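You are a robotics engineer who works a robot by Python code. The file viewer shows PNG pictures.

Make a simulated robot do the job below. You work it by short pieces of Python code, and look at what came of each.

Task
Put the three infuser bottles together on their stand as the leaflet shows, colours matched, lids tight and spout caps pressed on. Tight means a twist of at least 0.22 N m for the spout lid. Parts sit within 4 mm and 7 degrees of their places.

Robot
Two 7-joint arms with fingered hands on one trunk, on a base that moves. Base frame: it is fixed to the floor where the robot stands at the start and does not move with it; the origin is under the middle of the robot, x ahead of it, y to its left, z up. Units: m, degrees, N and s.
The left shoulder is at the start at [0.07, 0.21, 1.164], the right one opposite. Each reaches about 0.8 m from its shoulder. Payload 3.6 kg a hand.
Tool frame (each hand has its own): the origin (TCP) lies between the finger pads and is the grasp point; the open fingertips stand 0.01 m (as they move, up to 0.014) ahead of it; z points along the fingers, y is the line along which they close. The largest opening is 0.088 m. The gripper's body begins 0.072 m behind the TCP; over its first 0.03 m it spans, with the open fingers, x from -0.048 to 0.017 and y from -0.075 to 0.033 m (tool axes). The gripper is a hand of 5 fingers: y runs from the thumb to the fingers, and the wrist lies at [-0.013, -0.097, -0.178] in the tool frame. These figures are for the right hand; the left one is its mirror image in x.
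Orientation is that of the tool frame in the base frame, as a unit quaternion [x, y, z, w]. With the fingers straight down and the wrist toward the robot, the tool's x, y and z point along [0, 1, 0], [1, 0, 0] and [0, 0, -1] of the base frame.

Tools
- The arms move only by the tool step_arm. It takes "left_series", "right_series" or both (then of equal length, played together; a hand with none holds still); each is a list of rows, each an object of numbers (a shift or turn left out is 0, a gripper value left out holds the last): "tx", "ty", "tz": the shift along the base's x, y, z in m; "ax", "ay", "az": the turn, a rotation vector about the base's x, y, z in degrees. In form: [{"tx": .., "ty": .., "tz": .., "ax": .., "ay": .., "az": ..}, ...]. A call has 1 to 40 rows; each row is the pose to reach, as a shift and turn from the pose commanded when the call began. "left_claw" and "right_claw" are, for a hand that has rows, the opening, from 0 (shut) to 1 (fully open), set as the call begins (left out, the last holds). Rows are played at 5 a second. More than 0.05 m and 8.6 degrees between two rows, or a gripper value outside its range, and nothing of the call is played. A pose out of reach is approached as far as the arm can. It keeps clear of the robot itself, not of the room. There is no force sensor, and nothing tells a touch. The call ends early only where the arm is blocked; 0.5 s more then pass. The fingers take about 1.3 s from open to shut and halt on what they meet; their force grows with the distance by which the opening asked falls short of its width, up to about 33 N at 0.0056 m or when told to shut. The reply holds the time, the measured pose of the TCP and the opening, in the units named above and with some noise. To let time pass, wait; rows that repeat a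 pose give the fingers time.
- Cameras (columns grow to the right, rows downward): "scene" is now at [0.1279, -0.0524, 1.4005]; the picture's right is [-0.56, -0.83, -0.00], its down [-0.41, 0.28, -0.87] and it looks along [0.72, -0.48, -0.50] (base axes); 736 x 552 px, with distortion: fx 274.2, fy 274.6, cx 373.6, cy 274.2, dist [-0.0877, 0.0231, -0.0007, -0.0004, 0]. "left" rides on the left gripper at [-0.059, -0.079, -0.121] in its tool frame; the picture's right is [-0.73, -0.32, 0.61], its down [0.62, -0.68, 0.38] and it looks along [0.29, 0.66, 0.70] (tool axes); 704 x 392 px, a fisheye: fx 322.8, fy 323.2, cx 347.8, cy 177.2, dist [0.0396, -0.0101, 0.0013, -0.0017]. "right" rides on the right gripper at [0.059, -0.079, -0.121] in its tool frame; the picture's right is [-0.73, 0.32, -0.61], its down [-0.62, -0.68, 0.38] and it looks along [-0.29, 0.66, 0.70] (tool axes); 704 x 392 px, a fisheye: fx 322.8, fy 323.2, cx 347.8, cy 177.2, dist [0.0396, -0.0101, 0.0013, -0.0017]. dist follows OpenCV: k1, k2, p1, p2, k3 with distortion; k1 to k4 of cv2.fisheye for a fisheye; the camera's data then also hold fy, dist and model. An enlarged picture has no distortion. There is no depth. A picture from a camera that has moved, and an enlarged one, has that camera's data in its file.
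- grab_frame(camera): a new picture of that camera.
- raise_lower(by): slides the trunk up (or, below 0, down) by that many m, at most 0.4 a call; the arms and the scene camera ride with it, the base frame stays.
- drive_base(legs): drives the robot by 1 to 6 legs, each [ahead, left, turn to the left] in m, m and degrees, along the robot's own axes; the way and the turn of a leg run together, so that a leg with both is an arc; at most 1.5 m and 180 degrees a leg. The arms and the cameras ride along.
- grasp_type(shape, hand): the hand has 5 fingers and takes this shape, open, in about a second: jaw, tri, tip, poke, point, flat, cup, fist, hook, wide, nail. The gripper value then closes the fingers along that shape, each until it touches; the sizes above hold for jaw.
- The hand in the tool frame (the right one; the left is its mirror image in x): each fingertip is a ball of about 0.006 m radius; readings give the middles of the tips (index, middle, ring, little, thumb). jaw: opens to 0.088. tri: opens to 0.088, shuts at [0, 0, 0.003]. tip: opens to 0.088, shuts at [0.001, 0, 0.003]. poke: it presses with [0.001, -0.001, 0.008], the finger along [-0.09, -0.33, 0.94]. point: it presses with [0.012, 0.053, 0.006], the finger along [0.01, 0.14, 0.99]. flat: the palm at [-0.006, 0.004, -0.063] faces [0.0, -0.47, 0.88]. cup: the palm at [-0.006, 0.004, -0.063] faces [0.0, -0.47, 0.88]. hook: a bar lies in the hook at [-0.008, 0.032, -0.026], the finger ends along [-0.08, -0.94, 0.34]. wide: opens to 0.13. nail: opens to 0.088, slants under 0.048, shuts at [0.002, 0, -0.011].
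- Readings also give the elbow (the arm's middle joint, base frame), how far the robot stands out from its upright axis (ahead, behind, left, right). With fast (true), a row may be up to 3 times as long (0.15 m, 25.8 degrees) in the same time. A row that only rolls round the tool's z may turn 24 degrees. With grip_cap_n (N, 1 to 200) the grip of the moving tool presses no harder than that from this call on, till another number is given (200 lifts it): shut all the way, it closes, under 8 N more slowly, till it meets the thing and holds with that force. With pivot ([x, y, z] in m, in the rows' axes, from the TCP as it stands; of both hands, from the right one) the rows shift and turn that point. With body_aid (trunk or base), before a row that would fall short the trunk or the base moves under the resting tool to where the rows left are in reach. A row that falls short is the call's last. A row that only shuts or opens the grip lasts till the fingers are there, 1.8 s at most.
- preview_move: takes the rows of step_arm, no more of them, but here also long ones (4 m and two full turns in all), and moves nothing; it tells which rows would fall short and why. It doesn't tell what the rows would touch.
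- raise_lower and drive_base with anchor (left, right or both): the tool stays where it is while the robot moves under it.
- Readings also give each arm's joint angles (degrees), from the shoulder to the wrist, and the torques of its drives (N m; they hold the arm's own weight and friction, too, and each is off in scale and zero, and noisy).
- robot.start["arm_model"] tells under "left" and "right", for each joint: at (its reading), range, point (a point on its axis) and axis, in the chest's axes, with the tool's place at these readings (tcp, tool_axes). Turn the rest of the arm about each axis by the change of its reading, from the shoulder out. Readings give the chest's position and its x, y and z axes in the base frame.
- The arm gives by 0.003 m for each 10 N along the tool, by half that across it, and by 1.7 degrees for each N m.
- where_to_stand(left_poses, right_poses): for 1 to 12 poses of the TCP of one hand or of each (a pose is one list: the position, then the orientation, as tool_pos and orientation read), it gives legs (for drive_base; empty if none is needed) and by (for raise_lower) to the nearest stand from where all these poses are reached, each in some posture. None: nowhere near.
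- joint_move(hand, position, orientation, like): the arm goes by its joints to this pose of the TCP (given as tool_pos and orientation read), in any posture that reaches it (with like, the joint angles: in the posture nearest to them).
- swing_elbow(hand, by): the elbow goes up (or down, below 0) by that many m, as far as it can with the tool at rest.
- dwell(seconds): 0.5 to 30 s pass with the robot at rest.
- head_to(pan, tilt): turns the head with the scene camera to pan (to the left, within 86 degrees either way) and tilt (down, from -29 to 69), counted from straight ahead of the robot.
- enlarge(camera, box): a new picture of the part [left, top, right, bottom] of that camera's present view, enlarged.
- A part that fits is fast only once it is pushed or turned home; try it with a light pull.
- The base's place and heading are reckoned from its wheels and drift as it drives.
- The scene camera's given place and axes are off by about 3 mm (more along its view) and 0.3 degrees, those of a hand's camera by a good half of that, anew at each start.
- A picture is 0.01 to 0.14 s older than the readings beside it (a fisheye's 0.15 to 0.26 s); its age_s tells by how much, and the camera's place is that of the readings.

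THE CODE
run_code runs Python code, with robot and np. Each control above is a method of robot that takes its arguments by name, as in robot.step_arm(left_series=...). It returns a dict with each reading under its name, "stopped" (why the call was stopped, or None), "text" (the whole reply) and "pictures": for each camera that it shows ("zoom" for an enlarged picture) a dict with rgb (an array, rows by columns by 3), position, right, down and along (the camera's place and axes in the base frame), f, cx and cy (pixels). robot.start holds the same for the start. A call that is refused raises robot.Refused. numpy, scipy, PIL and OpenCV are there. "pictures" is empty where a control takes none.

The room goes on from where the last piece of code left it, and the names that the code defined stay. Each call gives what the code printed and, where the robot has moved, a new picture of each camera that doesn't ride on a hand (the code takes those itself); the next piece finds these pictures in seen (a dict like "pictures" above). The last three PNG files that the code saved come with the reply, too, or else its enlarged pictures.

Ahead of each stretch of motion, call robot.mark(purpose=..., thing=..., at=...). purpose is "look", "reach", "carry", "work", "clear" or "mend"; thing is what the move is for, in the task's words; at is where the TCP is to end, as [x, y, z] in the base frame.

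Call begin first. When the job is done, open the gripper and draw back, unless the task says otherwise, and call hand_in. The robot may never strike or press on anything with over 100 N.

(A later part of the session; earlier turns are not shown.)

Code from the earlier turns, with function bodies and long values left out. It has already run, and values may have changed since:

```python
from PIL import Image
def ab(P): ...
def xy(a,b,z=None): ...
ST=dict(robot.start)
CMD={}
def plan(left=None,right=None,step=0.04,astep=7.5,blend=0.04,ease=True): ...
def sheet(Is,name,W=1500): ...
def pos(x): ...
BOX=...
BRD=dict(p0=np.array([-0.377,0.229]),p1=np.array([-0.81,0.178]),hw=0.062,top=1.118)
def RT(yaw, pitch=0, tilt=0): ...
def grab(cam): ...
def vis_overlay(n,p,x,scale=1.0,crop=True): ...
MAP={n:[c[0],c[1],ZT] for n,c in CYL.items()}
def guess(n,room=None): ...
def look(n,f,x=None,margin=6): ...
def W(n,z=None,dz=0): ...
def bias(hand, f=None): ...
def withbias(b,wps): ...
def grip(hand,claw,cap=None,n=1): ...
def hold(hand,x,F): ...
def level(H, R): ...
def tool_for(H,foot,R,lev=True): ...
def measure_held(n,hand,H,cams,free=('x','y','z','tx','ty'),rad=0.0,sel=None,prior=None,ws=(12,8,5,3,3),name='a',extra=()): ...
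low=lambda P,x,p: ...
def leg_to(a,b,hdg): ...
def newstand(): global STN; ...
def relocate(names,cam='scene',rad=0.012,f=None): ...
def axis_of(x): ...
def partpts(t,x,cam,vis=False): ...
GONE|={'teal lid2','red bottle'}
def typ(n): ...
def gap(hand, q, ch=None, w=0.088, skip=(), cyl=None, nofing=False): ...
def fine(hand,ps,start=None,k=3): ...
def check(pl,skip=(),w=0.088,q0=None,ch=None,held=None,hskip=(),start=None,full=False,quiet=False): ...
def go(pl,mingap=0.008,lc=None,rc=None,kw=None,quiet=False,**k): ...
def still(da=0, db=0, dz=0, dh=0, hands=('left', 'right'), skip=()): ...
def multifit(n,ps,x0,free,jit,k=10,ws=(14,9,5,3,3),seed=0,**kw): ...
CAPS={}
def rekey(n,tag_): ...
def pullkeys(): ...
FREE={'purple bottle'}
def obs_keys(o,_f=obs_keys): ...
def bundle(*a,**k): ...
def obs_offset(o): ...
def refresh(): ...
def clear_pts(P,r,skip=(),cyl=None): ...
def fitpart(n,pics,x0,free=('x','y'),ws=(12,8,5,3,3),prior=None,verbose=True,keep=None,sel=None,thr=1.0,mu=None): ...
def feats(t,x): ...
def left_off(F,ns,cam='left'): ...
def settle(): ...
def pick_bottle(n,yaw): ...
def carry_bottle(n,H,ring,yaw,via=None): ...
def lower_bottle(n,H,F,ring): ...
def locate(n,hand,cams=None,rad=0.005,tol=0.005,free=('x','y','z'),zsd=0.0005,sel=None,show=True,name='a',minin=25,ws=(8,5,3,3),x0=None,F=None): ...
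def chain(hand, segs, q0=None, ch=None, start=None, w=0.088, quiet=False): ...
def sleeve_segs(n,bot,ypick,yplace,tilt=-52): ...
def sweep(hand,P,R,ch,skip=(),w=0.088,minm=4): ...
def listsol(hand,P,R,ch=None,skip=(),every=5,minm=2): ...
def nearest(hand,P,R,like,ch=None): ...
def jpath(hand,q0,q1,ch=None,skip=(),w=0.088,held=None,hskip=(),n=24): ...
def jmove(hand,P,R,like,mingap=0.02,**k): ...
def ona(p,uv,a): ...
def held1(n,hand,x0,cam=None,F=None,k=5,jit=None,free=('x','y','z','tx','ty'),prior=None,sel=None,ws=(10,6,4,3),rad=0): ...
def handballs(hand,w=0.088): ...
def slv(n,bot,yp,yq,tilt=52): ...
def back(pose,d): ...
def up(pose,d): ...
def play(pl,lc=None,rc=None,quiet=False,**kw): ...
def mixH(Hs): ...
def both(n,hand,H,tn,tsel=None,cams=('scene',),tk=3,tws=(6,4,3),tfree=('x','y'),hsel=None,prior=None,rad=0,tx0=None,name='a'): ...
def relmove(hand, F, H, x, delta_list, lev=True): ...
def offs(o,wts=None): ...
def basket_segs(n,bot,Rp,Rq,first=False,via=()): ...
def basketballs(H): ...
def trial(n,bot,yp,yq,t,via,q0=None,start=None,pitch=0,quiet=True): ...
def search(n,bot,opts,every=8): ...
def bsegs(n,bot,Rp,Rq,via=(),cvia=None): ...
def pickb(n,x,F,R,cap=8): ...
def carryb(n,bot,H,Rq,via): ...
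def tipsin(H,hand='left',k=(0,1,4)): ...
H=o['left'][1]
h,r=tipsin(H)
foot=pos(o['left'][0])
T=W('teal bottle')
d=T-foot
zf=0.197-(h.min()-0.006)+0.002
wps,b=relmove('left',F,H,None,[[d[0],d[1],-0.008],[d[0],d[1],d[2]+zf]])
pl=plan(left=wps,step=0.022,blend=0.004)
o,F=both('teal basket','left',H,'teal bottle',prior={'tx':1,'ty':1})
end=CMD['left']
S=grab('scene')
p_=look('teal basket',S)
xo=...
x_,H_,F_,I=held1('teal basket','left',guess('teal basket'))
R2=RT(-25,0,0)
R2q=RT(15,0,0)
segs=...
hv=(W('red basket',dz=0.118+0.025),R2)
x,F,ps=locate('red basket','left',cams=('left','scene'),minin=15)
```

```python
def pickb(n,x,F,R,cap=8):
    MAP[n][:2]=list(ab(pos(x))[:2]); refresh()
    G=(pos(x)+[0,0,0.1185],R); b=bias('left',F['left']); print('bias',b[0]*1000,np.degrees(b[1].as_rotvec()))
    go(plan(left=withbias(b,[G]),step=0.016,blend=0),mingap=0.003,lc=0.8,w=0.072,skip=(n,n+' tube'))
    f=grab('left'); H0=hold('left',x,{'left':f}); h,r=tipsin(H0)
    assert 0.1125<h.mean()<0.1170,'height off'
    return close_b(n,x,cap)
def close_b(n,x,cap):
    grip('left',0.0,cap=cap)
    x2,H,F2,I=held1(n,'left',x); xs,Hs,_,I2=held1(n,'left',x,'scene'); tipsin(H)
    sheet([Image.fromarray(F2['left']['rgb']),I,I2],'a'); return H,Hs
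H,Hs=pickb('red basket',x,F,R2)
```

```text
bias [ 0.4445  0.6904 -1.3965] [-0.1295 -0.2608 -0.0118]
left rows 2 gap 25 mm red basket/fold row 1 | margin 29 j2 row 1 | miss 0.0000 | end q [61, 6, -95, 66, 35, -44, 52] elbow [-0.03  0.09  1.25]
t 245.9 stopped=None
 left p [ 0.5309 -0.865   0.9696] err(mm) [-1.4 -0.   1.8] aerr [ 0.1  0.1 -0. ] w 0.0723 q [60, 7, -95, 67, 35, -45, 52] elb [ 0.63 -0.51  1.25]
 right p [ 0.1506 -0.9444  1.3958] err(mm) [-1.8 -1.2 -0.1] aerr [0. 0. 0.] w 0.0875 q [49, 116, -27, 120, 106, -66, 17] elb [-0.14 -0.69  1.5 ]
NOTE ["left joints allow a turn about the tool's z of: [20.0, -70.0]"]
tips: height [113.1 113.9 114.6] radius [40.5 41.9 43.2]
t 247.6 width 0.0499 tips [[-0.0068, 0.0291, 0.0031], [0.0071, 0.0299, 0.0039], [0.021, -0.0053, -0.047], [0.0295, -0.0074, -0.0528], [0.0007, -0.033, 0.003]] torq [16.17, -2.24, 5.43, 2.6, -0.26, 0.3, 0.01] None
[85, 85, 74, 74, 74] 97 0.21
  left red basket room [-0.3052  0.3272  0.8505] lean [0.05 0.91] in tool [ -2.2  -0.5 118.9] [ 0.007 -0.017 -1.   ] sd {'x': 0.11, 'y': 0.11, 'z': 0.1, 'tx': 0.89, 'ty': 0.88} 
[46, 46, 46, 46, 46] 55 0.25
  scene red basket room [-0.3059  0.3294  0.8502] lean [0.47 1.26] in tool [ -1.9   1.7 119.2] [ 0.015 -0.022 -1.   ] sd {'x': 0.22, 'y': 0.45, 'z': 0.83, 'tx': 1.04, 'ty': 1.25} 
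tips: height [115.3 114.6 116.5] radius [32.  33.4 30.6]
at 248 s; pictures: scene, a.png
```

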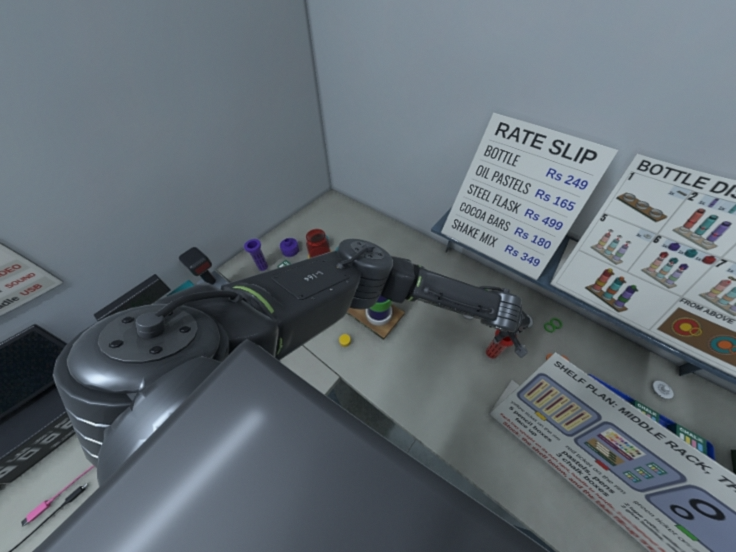

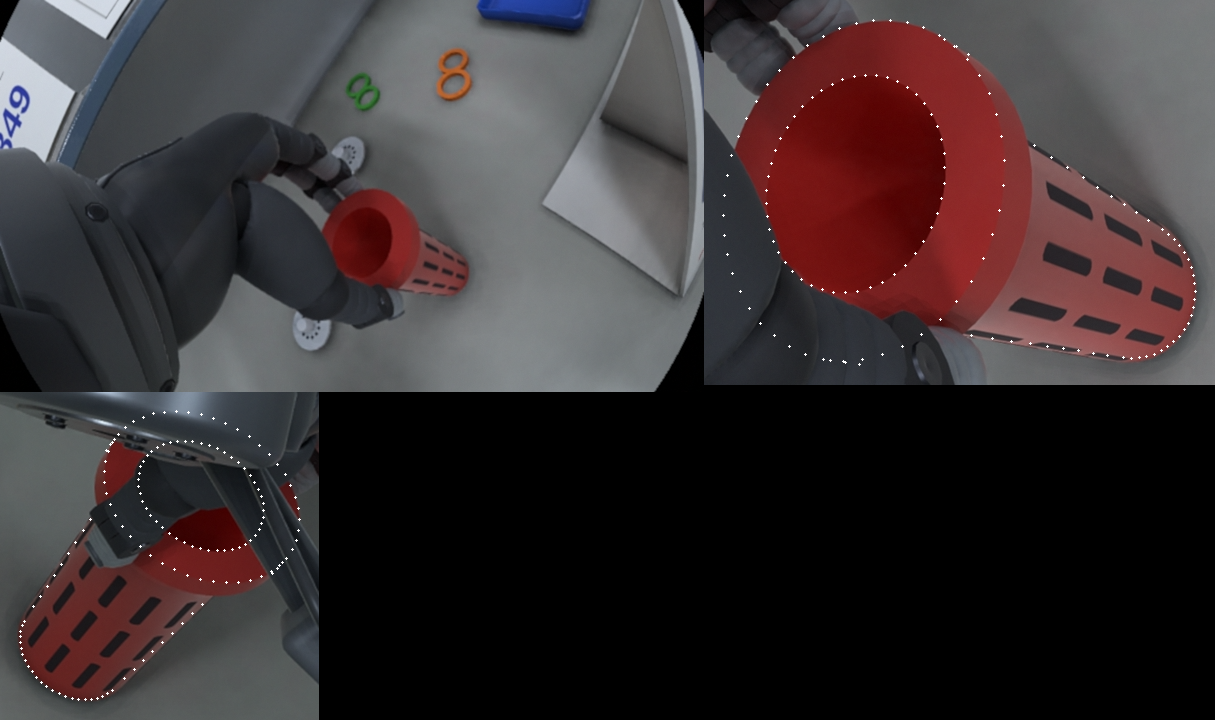

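```python
def carryb(n,bot,H,Rq,via):
    GONE.add(n); FREE.add(n); refresh()
    top=tool_for(H,W(bot,dz=0.197+0.010),Rq); cur=CMD['left']
    pl=plan(left=[up(cur,0.03)]+via+[up(top,0.008),top],blend=0.03)
    robot.mark(purpose='carry',thing=n,at=[float(v) for v in tool_for(H,W(bot,dz=0.197-0.1097),Rq)[0]])
    go(pl,mingap=0.006,held={'left':basketballs(H)},hskip=('table',),w=0.06)
    settle()
    o,F=both(n,'left',H,bot,prior={'tx':1,'ty':1}); tipsin(o['left'][1]); return o,F
o,F=carryb('red basket','red bottle',H,R2q,[(xy(-0.22,0.305,1.09),R2),(xy(-0.06,0.28,1.205),RT(-15,0,0)),(xy(0.18,0.265,1.215),RT(8,0,0))])
```

```text
left rows 19 gap 32 mm board/cam row 0 | margin 18 j6 row 9 | miss 0.0000 | end q [79, 87, -84, 98, 72, -52, 28] elbow [ 0.25 -0.16  1.4 ] | held gap 10 red bottle neck row 18
t 252.8 stopped=None
 left p [ 0.9437 -0.4615  1.1934] err(mm) [ 1.   1.6 -0. ] aerr [ 0.1  0.  -0.2] w 0.0466 q [75, 87, -80, 99, 72, -52, 28] elb [ 0.72 -0.15  1.4 ]
 right p [ 0.1515 -0.9427  1.3962] err(mm) [-0.9  0.5  0.3] aerr [0. 0. 0.] w 0.0875 q [49, 116, -28, 120, 106, -66, 17] elb [-0.14 -0.69  1.51]
NOTE ["left joints allow a turn about the tool's z of: [70.0, -40.0]"]
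[79, 79, 79, 78, 26] 94 0.23
  left red basket room [0.2615 0.2243 1.0739] lean [-0.06 -0.9 ] in tool [ -0.4   0.1 118.8] [-0.006 -0.01  -1.   ] sd {'x': 0.08, 'y': 0.14, 'z': 0.11, 'tx': 0.57, 'ty': 1.16} 
[24, 21, 19] 37 0.84
    red bottle [0.2578 0.2247 0.8675] sd {'x': 0.05, 'y': 0.05} part minus target (a,b,z mm) [  3.6  -0.4 206.4]
[89, 89, 88, 88, 23] 100 0.16
  scene red basket room [0.2665 0.2272 1.0716] lean [-0.59 -0.93] in tool [  3.7   4.3 121. ] [-0.012 -0.016 -1.   ] sd {'x': 0.54, 'y': 0.12, 'z': 0.46, 'tx': 1.57, 'ty': 1.15} 
[57, 57, 57] 79 0.51
    red bottle [0.2594 0.2253 0.8675] sd {'x': 0.09, 'y': 0.07} part minus target (a,b,z mm) [  7.1   1.9 204.1]
tips: height [115.6 115.2 115.4] radius [30.3 30.1 32.1]
at 253 s; pictures: scene, a.png
```

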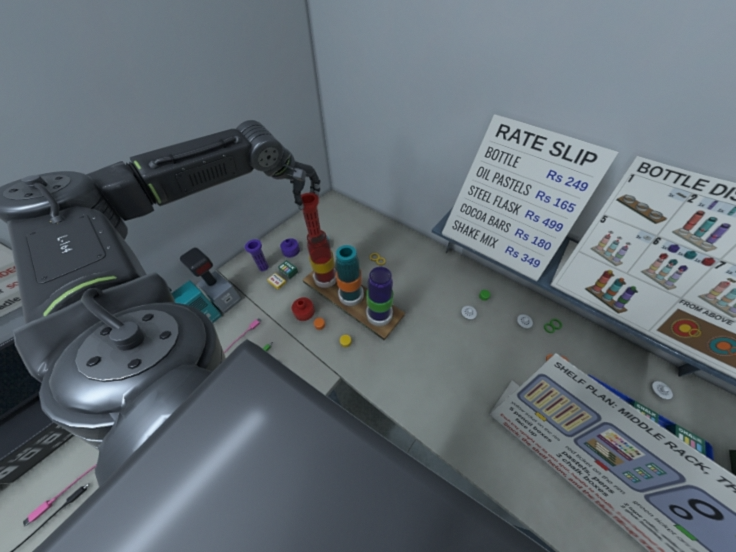

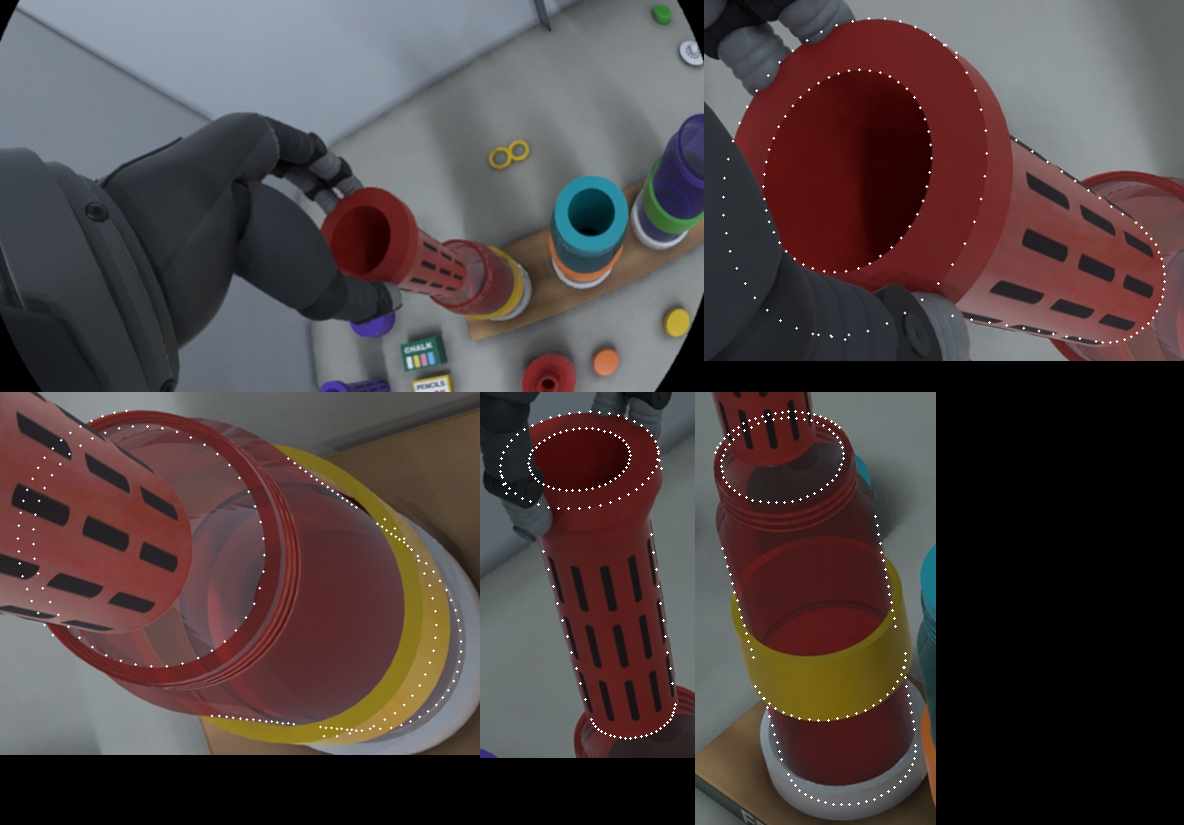

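```python
def lowerb(n,bot,o,F,dxy=None):
    H=o['left'][1]; h,r=tipsin(H); foot=pos(o['left'][0]); d=W(bot)-foot
    if dxy is not None: d[:2]=dxy[:2]
    zf=0.0873+0.0015; print('shift',d*1000)
    wps,b=relmove('left',F,H,None,[[d[0],d[1],-0.008],[d[0],d[1],d[2]+zf]])
    go(plan(left=wps,step=0.022,blend=0.004),mingap=-0.004,w=0.056)
    settle()
    x,H,F,I=held1(n,'left',H,prior={'tx':1,'ty':1}); tipsin(H); print('foot over the bottle foot',(pos(x)-W(bot))*1000)
    S=grab('scene'); sheet([Image.fromarray(F['left']['rgb']),I,Image.fromarray(look(n,S,x,margin=10)['rgb'])],'a'); return x,H
d=0.6*(pos(o['left'][2])-pos(o['left'][0]))+0.4*(W('red bottle')-pos(o['left'][0]))
x,H=lowerb('red basket','red bottle',o,F,d)
```

```text
tips: height [115.6 115.2 115.4] radius [30.3 30.1 32.1]
shift [  -2.3391   -2.1143 -206.3987]
left rows 7 gap 3 mm red bottle neck/thumb row 6 | margin 30 j6 row 0 | miss 0.0001 | end q [64, 81, -88, 92, 62, -34, 38] elbow [ 0.25 -0.14  1.37]
t 255.1 stopped=None
 left p [ 0.9411 -0.4648  1.0758] err(mm) [ 0.6 -1.5 -0. ] aerr [-0.1 -0.1 -0.3] w 0.0467 q [62, 82, -86, 92, 62, -34, 37] elb [ 0.73 -0.17  1.37]
 right p [ 0.1514 -0.9425  1.3964] err(mm) [-1.   0.7  0.5] aerr [0. 0. 0.] w 0.0875 q [49, 116, -28, 120, 106, -66, 17] elb [-0.14 -0.69  1.51]
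NOTE ["left joints allow a turn about the tool's z of: [0.0, -120.0]"]
[81, 81, 80, 79, 22] 93 0.17
  left red basket room [0.2561 0.2271 0.9585] lean [-0.01  0.51] in tool [ -0.5   0.3 118.7] [ 0.001 -0.012 -1.   ] sd {'x': 0.09, 'y': 0.09, 'z': 0.11, 'tx': 0.64, 'ty': 0.82} 
tips: height [115.6 115.  116.6] radius [29.6 30.  30.9]
foot over the bottle foot [-1.122  -3.6546 91.044 ]
at 256 s; pictures: scene, a.png
```

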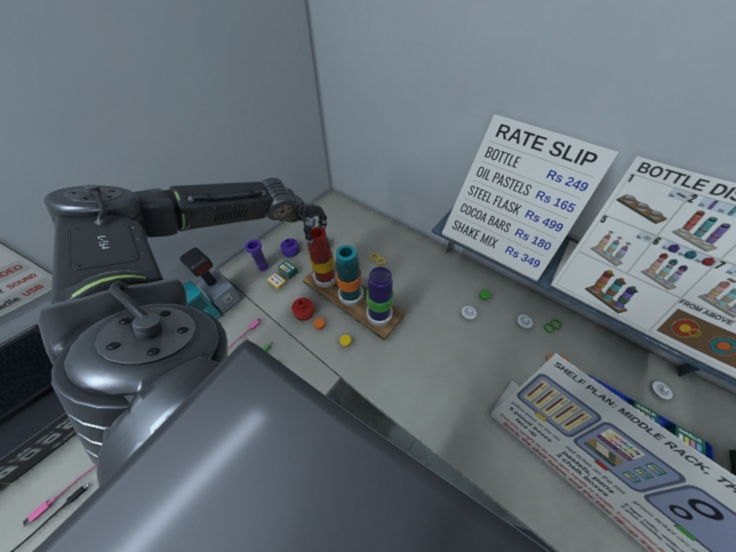

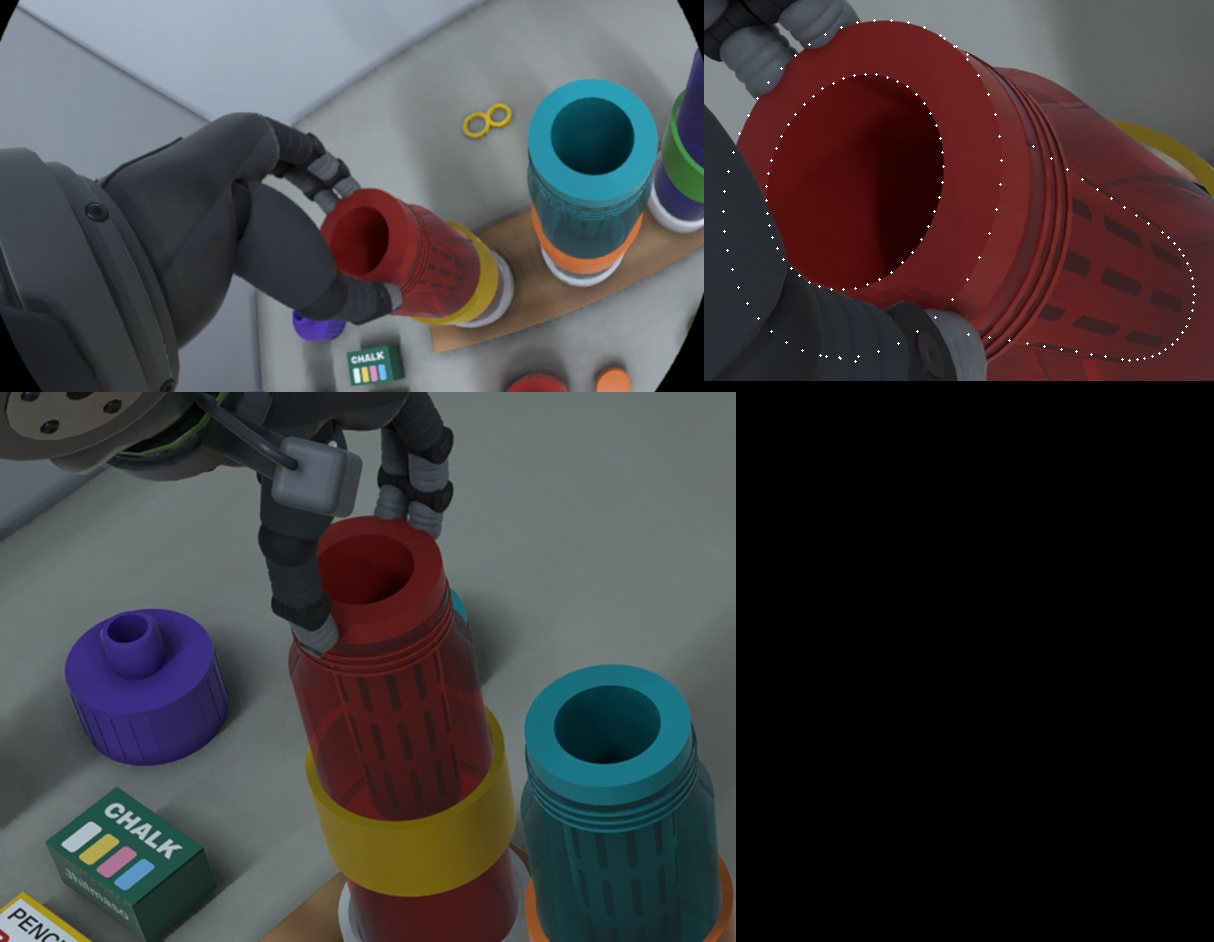

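```python
def releaseb(n,bot):
    end=CMD['left']
    robot.mark(purpose='clear',thing=n,at=[float(v) for v in end[0]+[0,0,0.04]])
    grip('left',0.8)
    MAP[n]=[*MAP[bot][:2],MAP[bot][2]+0.197-0.1097]; GONE.discard(n); refresh()
    S=grab('scene'); p_=look(n,S); xo=multifit(n,[p_],{**guess(n),'tx':0,'ty':0},('x','y','z','tx','ty'),dict(x=0.001,y=0.001,z=0.001),k=3,ws=(6,4,3),prior={'z':0.003,'tx':0.03,'ty':0.03}); print(ab(pos(xo)),np.degrees([xo['tx'],xo['ty']]),np.round(MAP[n],4))
    x_,H_,F_,I=held1(n,'left',guess(n))
    sheet([vis_overlay(n,p_,xo),I],'a'); return end
end=releaseb('red basket','red bottle')
R3=RT(55,0,0);R3q=RT(-20,0,0)
segs=bsegs('purple basket','purple bottle',R3,R3q,via=[up(end,0.04),(xy(0.38,0.175,1.10),RT(40,0,0))],cvia=[(W('purple basket',dz=0.1135+0.06),R3),(xy(0.42,0.15,1.13),R3),(xy(0.33,0.16,1.21),RT(40,0,0)),(xy(0.12,0.18,1.215),RT(0,0,0))])
chain('left',segs,w=0.072)
```

```text
t 258.1 width 0.0712 tips [[-0.0075, 0.0414, 0.0039], [0.0067, 0.0409, 0.0031], [0.021, -0.006, -0.0463], [0.03, -0.007, -0.0518], [0.0002, -0.042, 0.0019]] torq [8.1, 6.5, 6.82, -0.63, -0.02, 0.52, -0.02] None
[78, 78, 75] 97 0.2
[0.2592 0.2256 0.9553] [ 0.1878 -0.0167] [0.2591 0.2247 0.9548]
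[87, 87, 87, 86, 86] 100 0.2
  left red basket room [0.2584 0.2261 0.954 ] lean [ 0.06 -0.04] in tool [  0.9  -0.9 120.7] [-0.007 -0.004 -1.   ] sd {'x': 0.08, 'y': 0.1, 'z': 0.1, 'tx': 0.59, 'ty': 0.88} 
  reach    left rows 11 gap 10 mm red basket/thumb row 0 | margin 34 j4 row 10 | miss 0.0001 | end q [46, 67, -89, 36, 93, -18, 30] elbow [ 0.22 -0.1   1.3 ]
  carry    left rows 18 gap 31 mm purple basket/fold row 0 | margin 18 j4 row 13 | miss 0.0001 | end q [72, 75, -78, 121, 68, -54, 26] elbow [ 0.24 -0.1   1.38] | held gap 10 purple bottle neck row 17
  down     left rows 5 gap 30 mm purple bottle neck/fold row 4 | margin 23 j4 row 0 | miss 0.0001 | end q [60, 70, -85, 114, 51, -39, 32] elbow [ 0.23 -0.09  1.34]
  up       left rows 1 gap 50 mm purple bottle neck/fold row 0 | margin 27 j4 row 0 | miss 0.0001 | end q [64, 72, -83, 117, 57, -44, 30] elbow [ 0.24 -0.09  1.36]
at 258 s; pictures: scene, a.png
```

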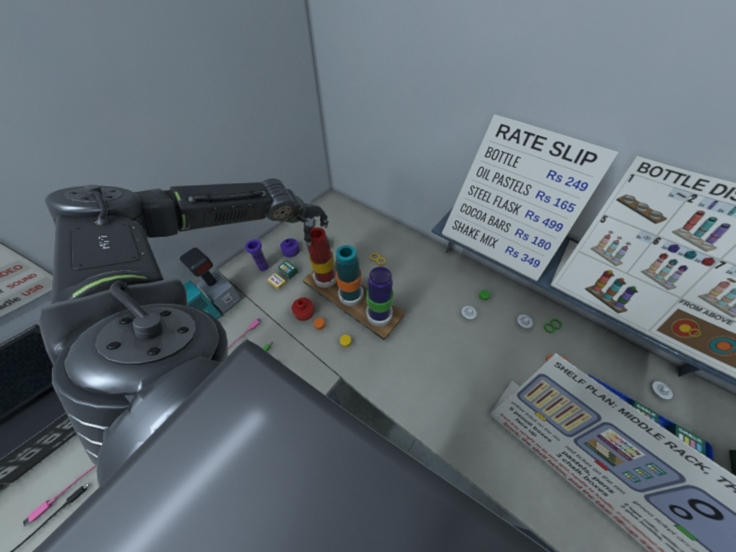

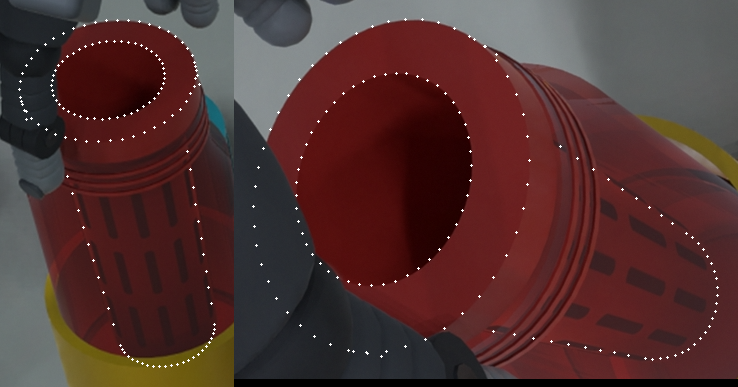

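```python
R3=RT(60,0,0)
robot.mark(purpose='reach',thing='purple basket',at=[float(v) for v in W('purple basket',dz=0.118)])
hv=(W('purple basket',dz=0.118+0.025),R3)
go(plan(left=[up(end,0.04),(xy(0.39,0.17,1.10),RT(42,0,0)),up(hv,0.03),hv],blend=0.025),mingap=0.006,w=0.072)
settle()
x,F,ps=locate('purple basket','left',cams=('left','scene'),minin=15)
```

```text
left rows 10 gap 11 mm red basket/thumb row 0 | margin 42 j6 row 1 | miss 0.0001 | end q [51, 72, -91, 47, 75, -24, 52] elbow [ 0.24 -0.11  1.33]
t 260.5 stopped=None
 left p [ 1.0708 -0.2555  0.9935] err(mm) [0.2 0.5 0.6] aerr [ 0.1 -0.1  0. ] w 0.0712 q [48, 73, -86, 48, 73, -25, 52] elb [ 0.73 -0.19  1.33]
 right p [ 0.1536 -0.9424  1.3991] err(mm) [1.2 0.8 3.2] aerr [-0.   0.1 -0.1] w 0.0875 q [49, 115, -28, 119, 106, -66, 17] elb [-0.14 -0.7   1.51]
NOTE ["left joints allow a turn about the tool's z of: [0.0, -50.0]"]
purple basket at [0.4836 0.1274 0.8501] off map (mm) [0.6 0.  0.2] in tool axes [ -0.2  -0.4 143.8] in 126/211 med 0.57
at 261 s; pictures: scene, a.png
```

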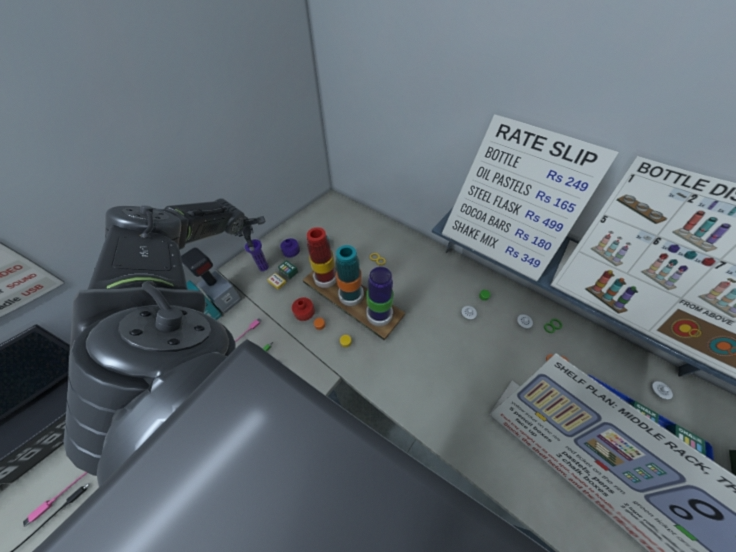

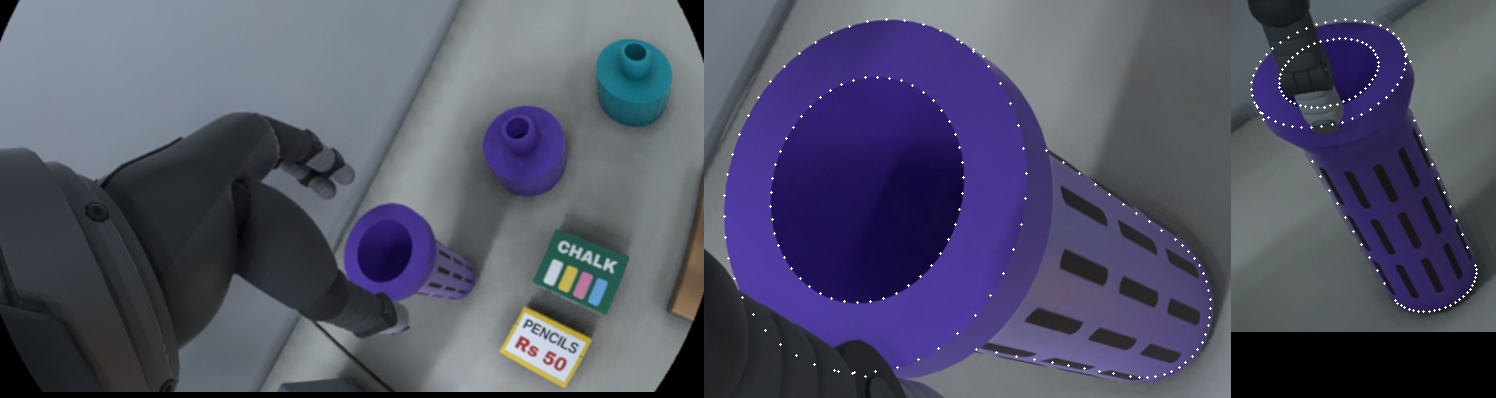

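```python
H,Hs=pickb('purple basket',x,F,R3)
```

```text
bias [-0.6621  0.1101 -1.058 ] [-0.1203  0.1277  0.0404]
left rows 2 gap 24 mm purple basket/fold row 1 | margin 37 j4 row 1 | miss 0.0001 | end q [45, 68, -86, 39, 79, -22, 46] elbow [ 0.23 -0.1   1.31]
t 262.0 stopped=None
 left p [ 1.0698 -0.2553  0.967 ] err(mm) [-0.8  0.6 -0.5] aerr [ 0.2 -0.2 -0. ] w 0.0712 q [48, 69, -92, 41, 80, -21, 48] elb [ 0.73 -0.21  1.31]
 right p [ 0.1533 -0.942   1.3992] err(mm) [0.9 1.2 3.3] aerr [-0.   0.1 -0.1] w 0.0875 q [49, 115, -27, 119, 106, -66, 17] elb [-0.14 -0.69  1.51]
NOTE ["left joints allow a turn about the tool's z of: [0.0, -40.0]"]
tips: height [111.9 112.7 113.9] radius [41.2 41.  42.7]
t 264.1 width 0.0477 tips [[-0.0062, 0.0302, 0.004], [0.0076, 0.03, 0.0026], [0.0208, -0.0054, -0.051], [0.0296, -0.0062, -0.0564], [0.0004, -0.0298, 0.0026]] torq [8.37, 10.38, 3.3, -3.4, -0.08, 0.34, -0.02] None
[77, 77, 77, 77, 77] 88 0.14
  left purple basket room [0.4842 0.1271 0.8483] lean [0.05 0.03] in tool [ -0.6   0.9 117.5] [ 0.002  0.001 -1.   ] sd {'x': 0.12, 'y': 0.12, 'z': 0.11, 'tx': 0.88, 'ty': 1.01} 
[83, 83, 83, 82, 82] 96 0.22
  scene purple basket room [0.4861 0.1282 0.8484] lean [-0.56 -0.05] in tool [ -0.6   3.  117.4] [ 0.001 -0.01  -1.   ] sd {'x': 0.63, 'y': 0.24, 'z': 0.65, 'tx': 1.68, 'ty': 1.55} 
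tips: height [113.6 115.  114.9] radius [29.8 30.1 30.8]
at 264 s; pictures: scene, a.png
```

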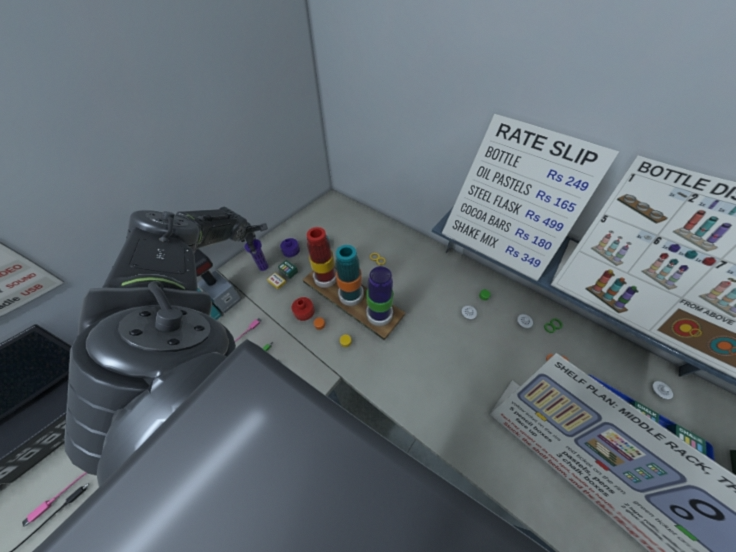

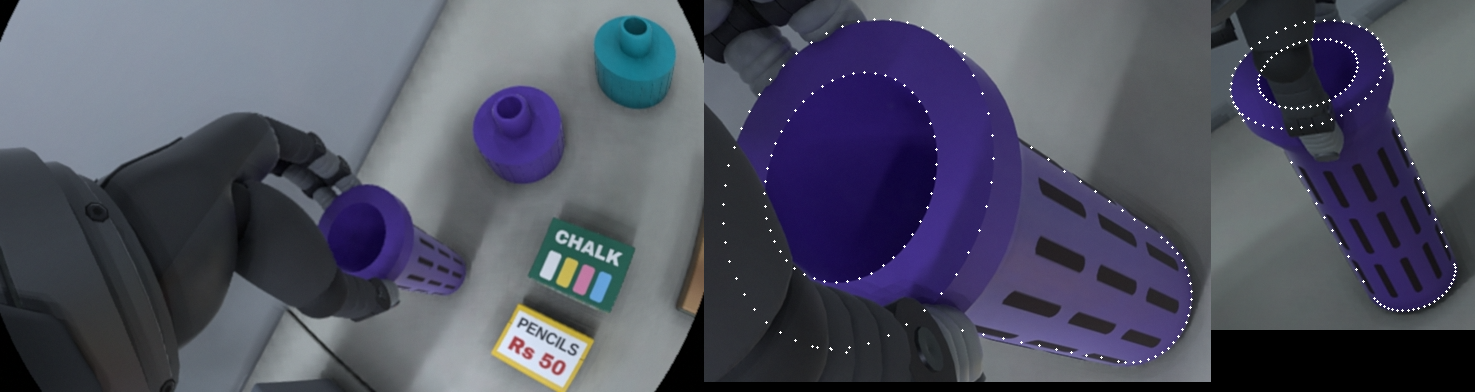

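```python
o,F=carryb('purple basket','purple bottle',H,R3q,[(xy(0.44,0.135,1.11),R3),(xy(0.33,0.15,1.20),RT(42,0,0)),(xy(0.12,0.17,1.212),RT(2,0,0))])
```

```text
left rows 17 gap 63 mm scanner/wrist row 0 | margin 16 j4 row 12 | miss 0.0001 | end q [72, 75, -76, 122, 68, -55, 26] elbow [ 0.25 -0.1   1.38] | held gap 10 purple bottle neck row 16
t 268.1 stopped=None
 left p [ 0.7523 -0.5912  1.1948] err(mm) [ 2.  -0.8  2.1] aerr [ 0.2 -0.1  0. ] w 0.0472 q [70, 75, -74, 122, 69, -55, 25] elb [ 0.74 -0.2   1.38]
 right p [ 0.1524 -0.9426  1.3987] err(mm) [0.  0.6 2.8] aerr [-0.   0.  -0.1] w 0.0875 q [49, 115, -28, 119, 106, -66, 17] elb [-0.14 -0.69  1.5 ]
NOTE ["left joints allow a turn about the tool's z of: [110.0, -40.0]"]
[78, 78, 78, 77, 77] 88 0.18
  left purple basket room [0.0297 0.2266 1.0776] lean [0.83 0.4 ] in tool [ -2.    1.1 117.4] [ 0.019 -0.002 -1.   ] sd {'x': 0.12, 'y': 0.11, 'z': 0.11, 'tx': 1.01, 'ty': 0.91} 
[23, 22, 22] 37 0.78
    purple bottle [0.0303 0.2246 0.8682] sd {'x': 0.05, 'y': 0.05} part minus target (a,b,z mm) [ -0.6   2.1 209.4]
[104, 104, 103, 102, 102] 117 0.26
  scene purple basket room [0.0301 0.2288 1.0759] lean [0.56 0.59] in tool [ -0.8   2.9 119.1] [ 0.015 -0.007 -1.   ] sd {'x': 0.37, 'y': 0.18, 'z': 0.41, 'tx': 1.26, 'ty': 1.32} 
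[34, 34, 34] 60 0.72
    purple bottle [0.0297 0.225  0.8682] sd {'x': 0.08, 'y': 0.08} part minus target (a,b,z mm) [  0.4   3.8 207.7]
tips: height [114.3 115.3 114.3] radius [30.1 30.4 31.1]
at 269 s; pictures: scene, a.png
```

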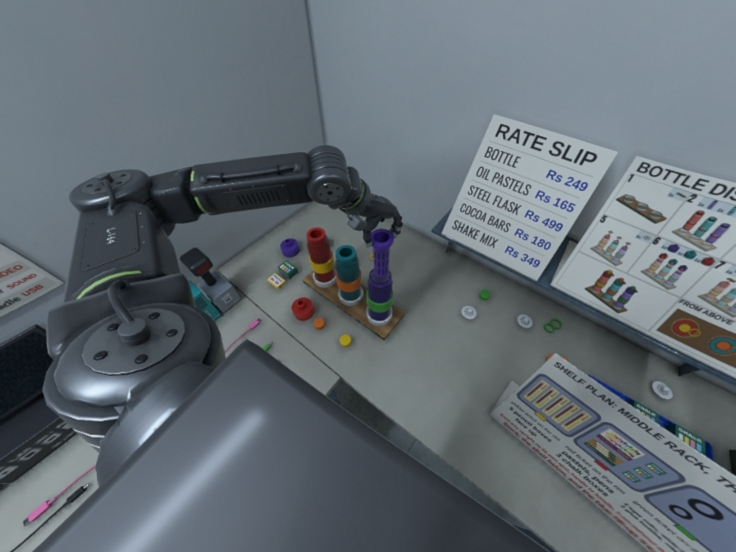

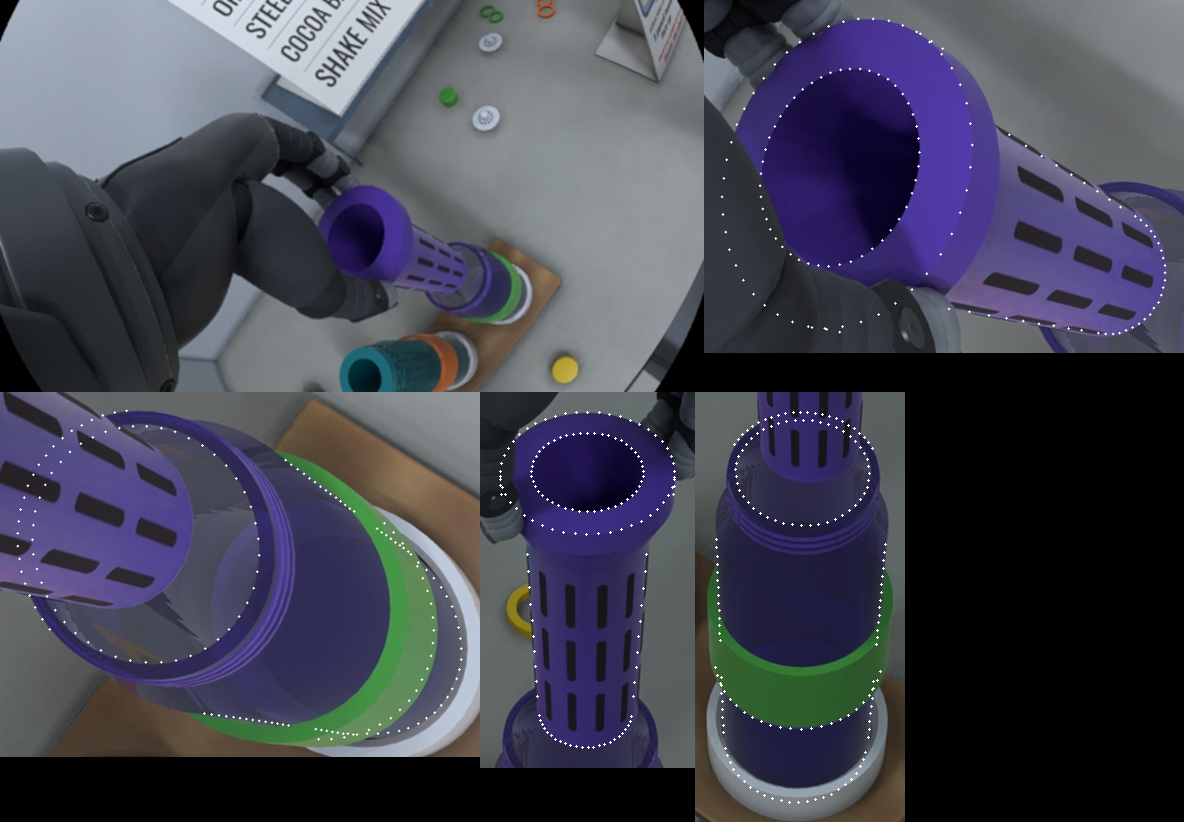

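```python
d=0.6*(pos(o['left'][2])-pos(o['left'][0]))+0.4*(W('purple bottle')-pos(o['left'][0]))
x,H=lowerb('purple basket','purple bottle',o,F,d)
```

```text
tips: height [114.3 115.3 114.3] radius [30.1 30.4 31.1]
shift [  -0.7565    1.7555 -209.3671]
left rows 7 gap -1 mm purple bottle neck/finger row 6 | margin 22 j4 row 0 | miss 0.0001 | end q [57, 70, -82, 115, 49, -41, 33] elbow [ 0.23 -0.09  1.34]
t 270.6 stopped=None
 left p [ 0.7473 -0.5896  1.0754] err(mm) [-0.5 -0.2  3.2] aerr [-0.5 -0.1 -0.1] w 0.0472 q [58, 71, -83, 116, 49, -40, 33] elb [ 0.74 -0.21  1.34]
 right p [ 0.1514 -0.9439  1.3984] err(mm) [-1.  -0.7  2.5] aerr [-0.   0.  -0.1] w 0.0875 q [49, 115, -28, 119, 106, -66, 17] elb [-0.14 -0.69  1.5 ]
NOTE ["left joints allow a turn about the tool's z of: [140.0, -50.0]"]
[84, 82, 81, 81, 80] 100 0.2
  left purple basket room [0.0291 0.2259 0.9577] lean [-1.7   0.89] in tool [  0.8   2.2 117.4] [-0.01  -0.014 -1.   ] sd {'x': 0.08, 'y': 0.09, 'z': 0.11, 'tx': 0.62, 'ty': 0.75} 
tips: height [114.  114.6 114.3] radius [30.1 30.7 32.4]
foot over the bottle foot [ 0.085  -0.9849 89.4563]
at 271 s; pictures: scene, a.png
```

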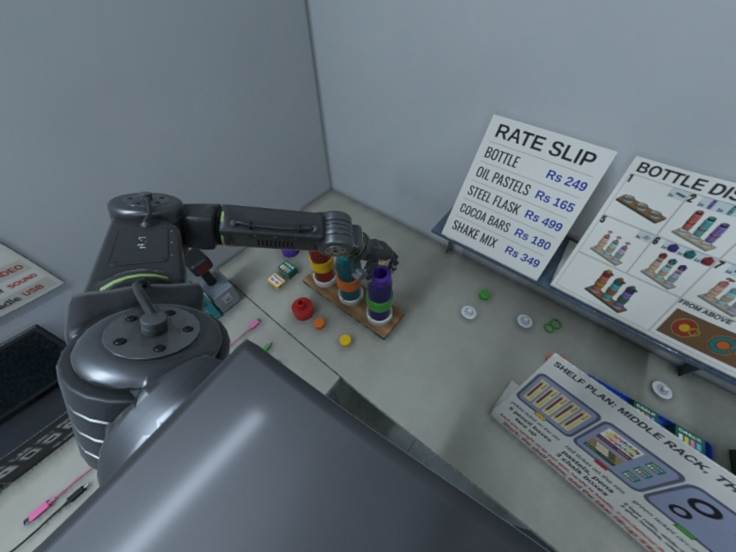

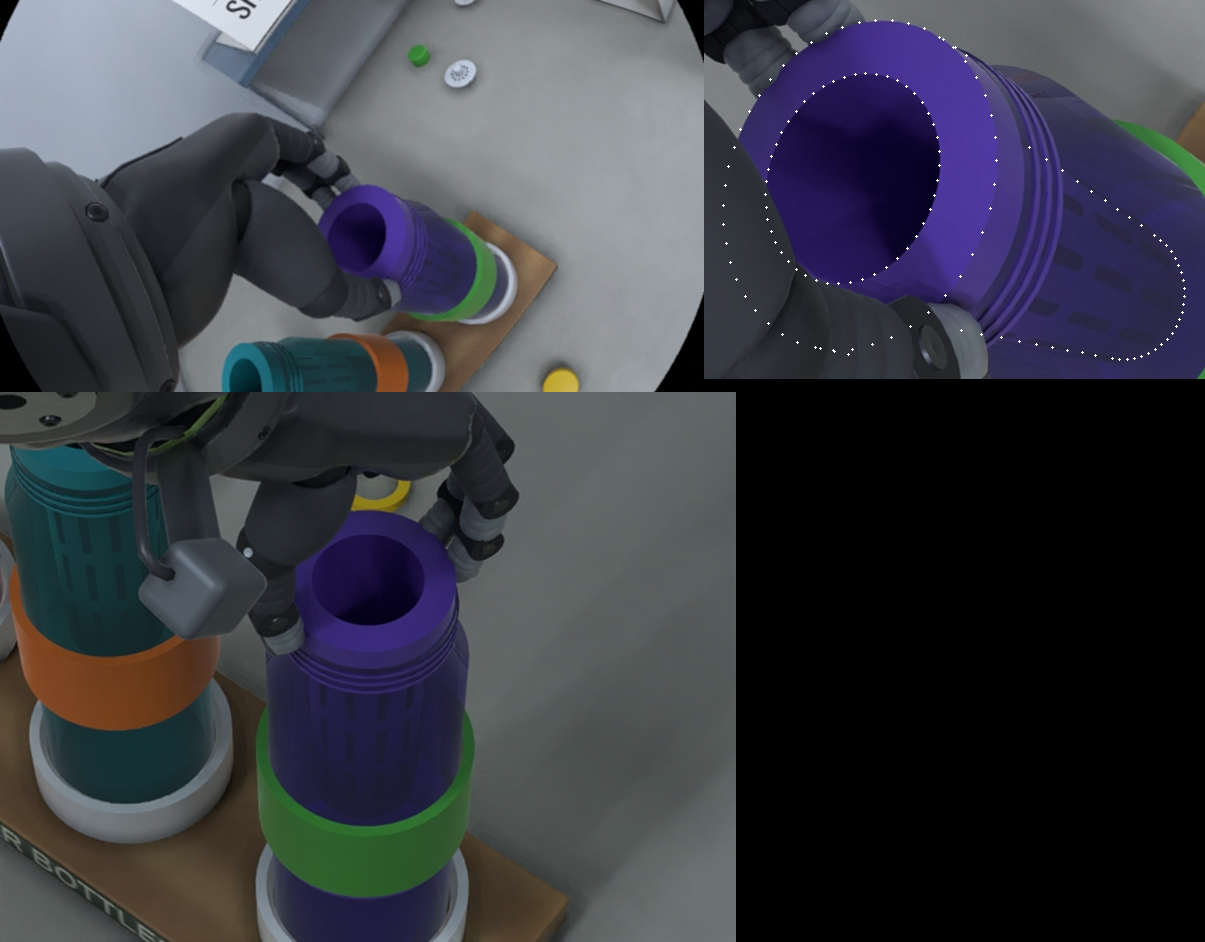

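```python
end=releaseb('purple basket','purple bottle')
for k,v in BOX.items(): print(k,np.round(v,3))
print(BRD, CAPS)
```

```text
t 272.7 width 0.0708 tips [[-0.0074, 0.0407, 0.003], [0.0079, 0.0409, 0.0027], [0.0208, -0.0061, -0.0485], [0.0307, -0.007, -0.0542], [0.0001, -0.0423, 0.0035]] torq [9.78, 4.67, 6.39, 2.2, -0.15, 0.46, 0.0] None
[96, 96, 96] 110 0.19
[0.0283 0.2224 0.9567] [ 0.2585 -0.0767] [0.0296 0.2251 0.9555]
[90, 90, 90, 90, 90] 107 0.21
  left purple basket room [0.028  0.2225 0.9569] lean [ 0.07 -0.07] in tool [ -1.8   1.9 115.7] [ 0.016  0.001 -1.   ] sd {'x': 0.08, 'y': 0.08, 'z': 0.1, 'tx': 0.64, 'ty': 0.64} 
table [-1.6   0.62  0.    0.63  0.82  0.85]
table2 [ 0.005  0.62  -1.4    0.     0.82   0.85 ]
wallB [-2.    1.    0.62  0.9   0.    3.  ]
wallA [ 0.612  0.9   -2.     1.     0.     3.   ]
shelf [-0.8    0.002  0.415  0.63   1.078  1.098]
bracket [-0.018 -0.004  0.585  0.63   0.85   1.08 ]
signs1 [-0.78  -0.03   0.455  0.63   1.09   1.19 ]
signs2 [-0.78  -0.03   0.485  0.63   1.19   1.28 ]
signs3 [-0.78 -0.03  0.52  0.63  1.28  1.38]
rack [-1.4  -0.85  0.3   0.63  0.85  1.3 ]
scanner [ 0.43  0.6  -0.09  0.    0.85  1.06]
devices [ 0.36  0.62 -1.2  -0.02  0.85  1.  ]
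display [ 0.42  0.62 -1.2  -0.12  0.85  1.08]
chalk [0.36  0.425 0.08  0.195 0.85  0.88 ]
stand [-0.035  0.325  0.165  0.28   0.85   0.867]
tray [-0.84  -0.55   0.3    0.435  0.852  0.89 ]
bracket2 [-0.8   -0.78   0.58   0.63   0.852  1.08 ]
{'p0': array([-0.377,  0.229]), 'p1': array([-0.81 ,  0.178]), 'hw': 0.062, 'top': 1.118} {}
at 273 s; pictures: scene, a.png
```

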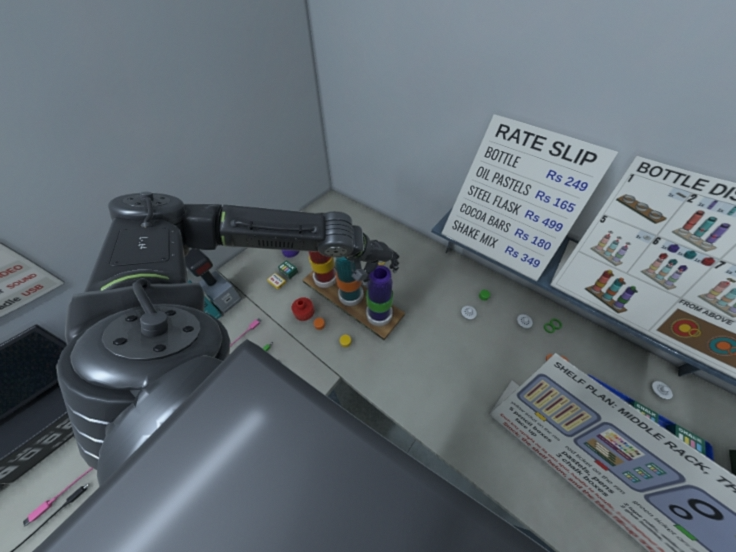

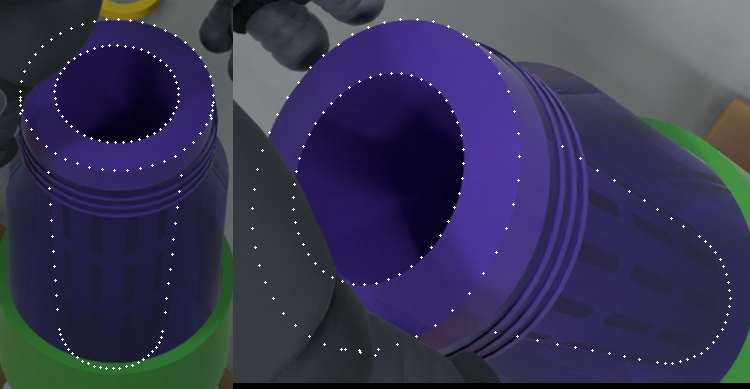

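```python
S=grab('scene'); L=grab('left'); Is=[]
for n in('purple bottle','green sleeve','ringP','teal basket','red basket','orange sleeve','ringT'):
    for c,f in(('scene',S),('left',L)):
        try:
            g={**guess(n),'tx':0,'ty':0}; p_=look(n,f); fr=('x','y') if n.startswith('ring') else ('x','y','z','tx','ty')
            xo=multifit(n,[p_],g,fr,dict(x=0.001,y=0.001),k=3,ws=(8,5,3),prior={'z':0.002,'tx':0.05,'ty':0.05}); print(n,c,ab(pos(xo)),np.round(np.degrees([xo['tx'],xo['ty']]),2),{k:round(float(v),2) for k,v in xo['_sd'].items()})
            if n in('purple bottle','green sleeve','ringP'): I=vis_overlay(n,p_,xo); I.thumbnail((600,600)); Is.append(I)
        except Exception as e: print(n,c,'x',str(e)[:50])
sheet(Is,'a')
Image.fromarray(look('purple bottle',S,margin=4)['rgb']).save('b.png')
```

```text
[24, 23, 23] 35 0.35
purple bottle scene [0.0289 0.2241 0.8684] [ 0.85 -0.37] {'x': 0.41, 'y': 0.64, 'z': 0.67, 'tx': 1.82, 'ty': 3.5}
[14, 14, 13] 20 0.66
purple bottle left [0.0318 0.2228 0.8682] [ 0.24 -0.9 ] {'x': 0.88, 'y': 1.75, 'z': 0.62, 'tx': 3.69, 'ty': 7.71}
[54, 54, 54] 56 0.09
green sleeve scene [0.0301 0.2255 0.9418] [ 0.4  -0.14] {'x': 0.31, 'y': 0.15, 'z': 0.57, 'tx': 2.53, 'ty': 2.84}
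[38, 37, 37] 39 0.14
green sleeve left [0.0288 0.2248 0.9434] [ 0.11 -0.13] {'x': 0.08, 'y': 0.12, 'z': 0.26, 'tx': 1.89, 'ty': 2.79}
[59, 59, 59] 76 0.2
ringP scene [0.0295 0.2251 0.8675] [0. 0.] {'x': 0.06, 'y': 0.04}
[64, 64, 64] 72 0.3
ringP left [0.0285 0.2247 0.8675] [0. 0.] {'x': 0.03, 'y': 0.02}
[21, 21, 21] 29 0.44
teal basket scene [0.1461 0.2285 0.9547] [-1.09  0.62] {'x': 0.51, 'y': 0.18, 'z': 0.69, 'tx': 1.95, 'ty': 2.68}
[110, 109, 109] 125 0.12
teal basket left [0.1432 0.2239 0.9569] [0.02 0.05] {'x': 0.15, 'y': 0.07, 'z': 0.07, 'tx': 0.79, 'ty': 0.64}
[11, 10, 6] 18 0.69
red basket scene [0.2593 0.2257 0.9548] [ 0.19 -0.84] {'x': 0.66, 'y': 0.13, 'z': 0.7, 'tx': 17.43, 'ty': 6.01}
[27, 27, 26] 32 0.22
red basket left [0.2609 0.2273 0.9553] [-0.32  0.34] {'x': 0.76, 'y': 0.18, 'z': 0.32, 'tx': 2.83, 'ty': 0.97}
[48, 48, 48] 48 0.11
orange sleeve scene [0.1449 0.2252 0.9418] [ 0.21 -0.14] {'x': 0.44, 'y': 0.1, 'z': 0.65, 'tx': 3.06, 'ty': 2.85}
[45, 45, 45] 45 0.17
orange sleeve left [0.1439 0.2248 0.9423] [0.28 0.03] {'x': 0.15, 'y': 0.06, 'z': 0.31, 'tx': 1.59, 'ty': 1.6}
[57, 57, 55] 69 0.22
ringT scene [0.1445 0.2252 0.8675] [0. 0.] {'x': 0.07, 'y': 0.05}
[51, 51, 51] 54 0.28
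ringT left [0.1437 0.2247 0.8675] [0. 0.] {'x': 0.03, 'y': 0.03}
at 273 s; pictures: a.png, b.png
```

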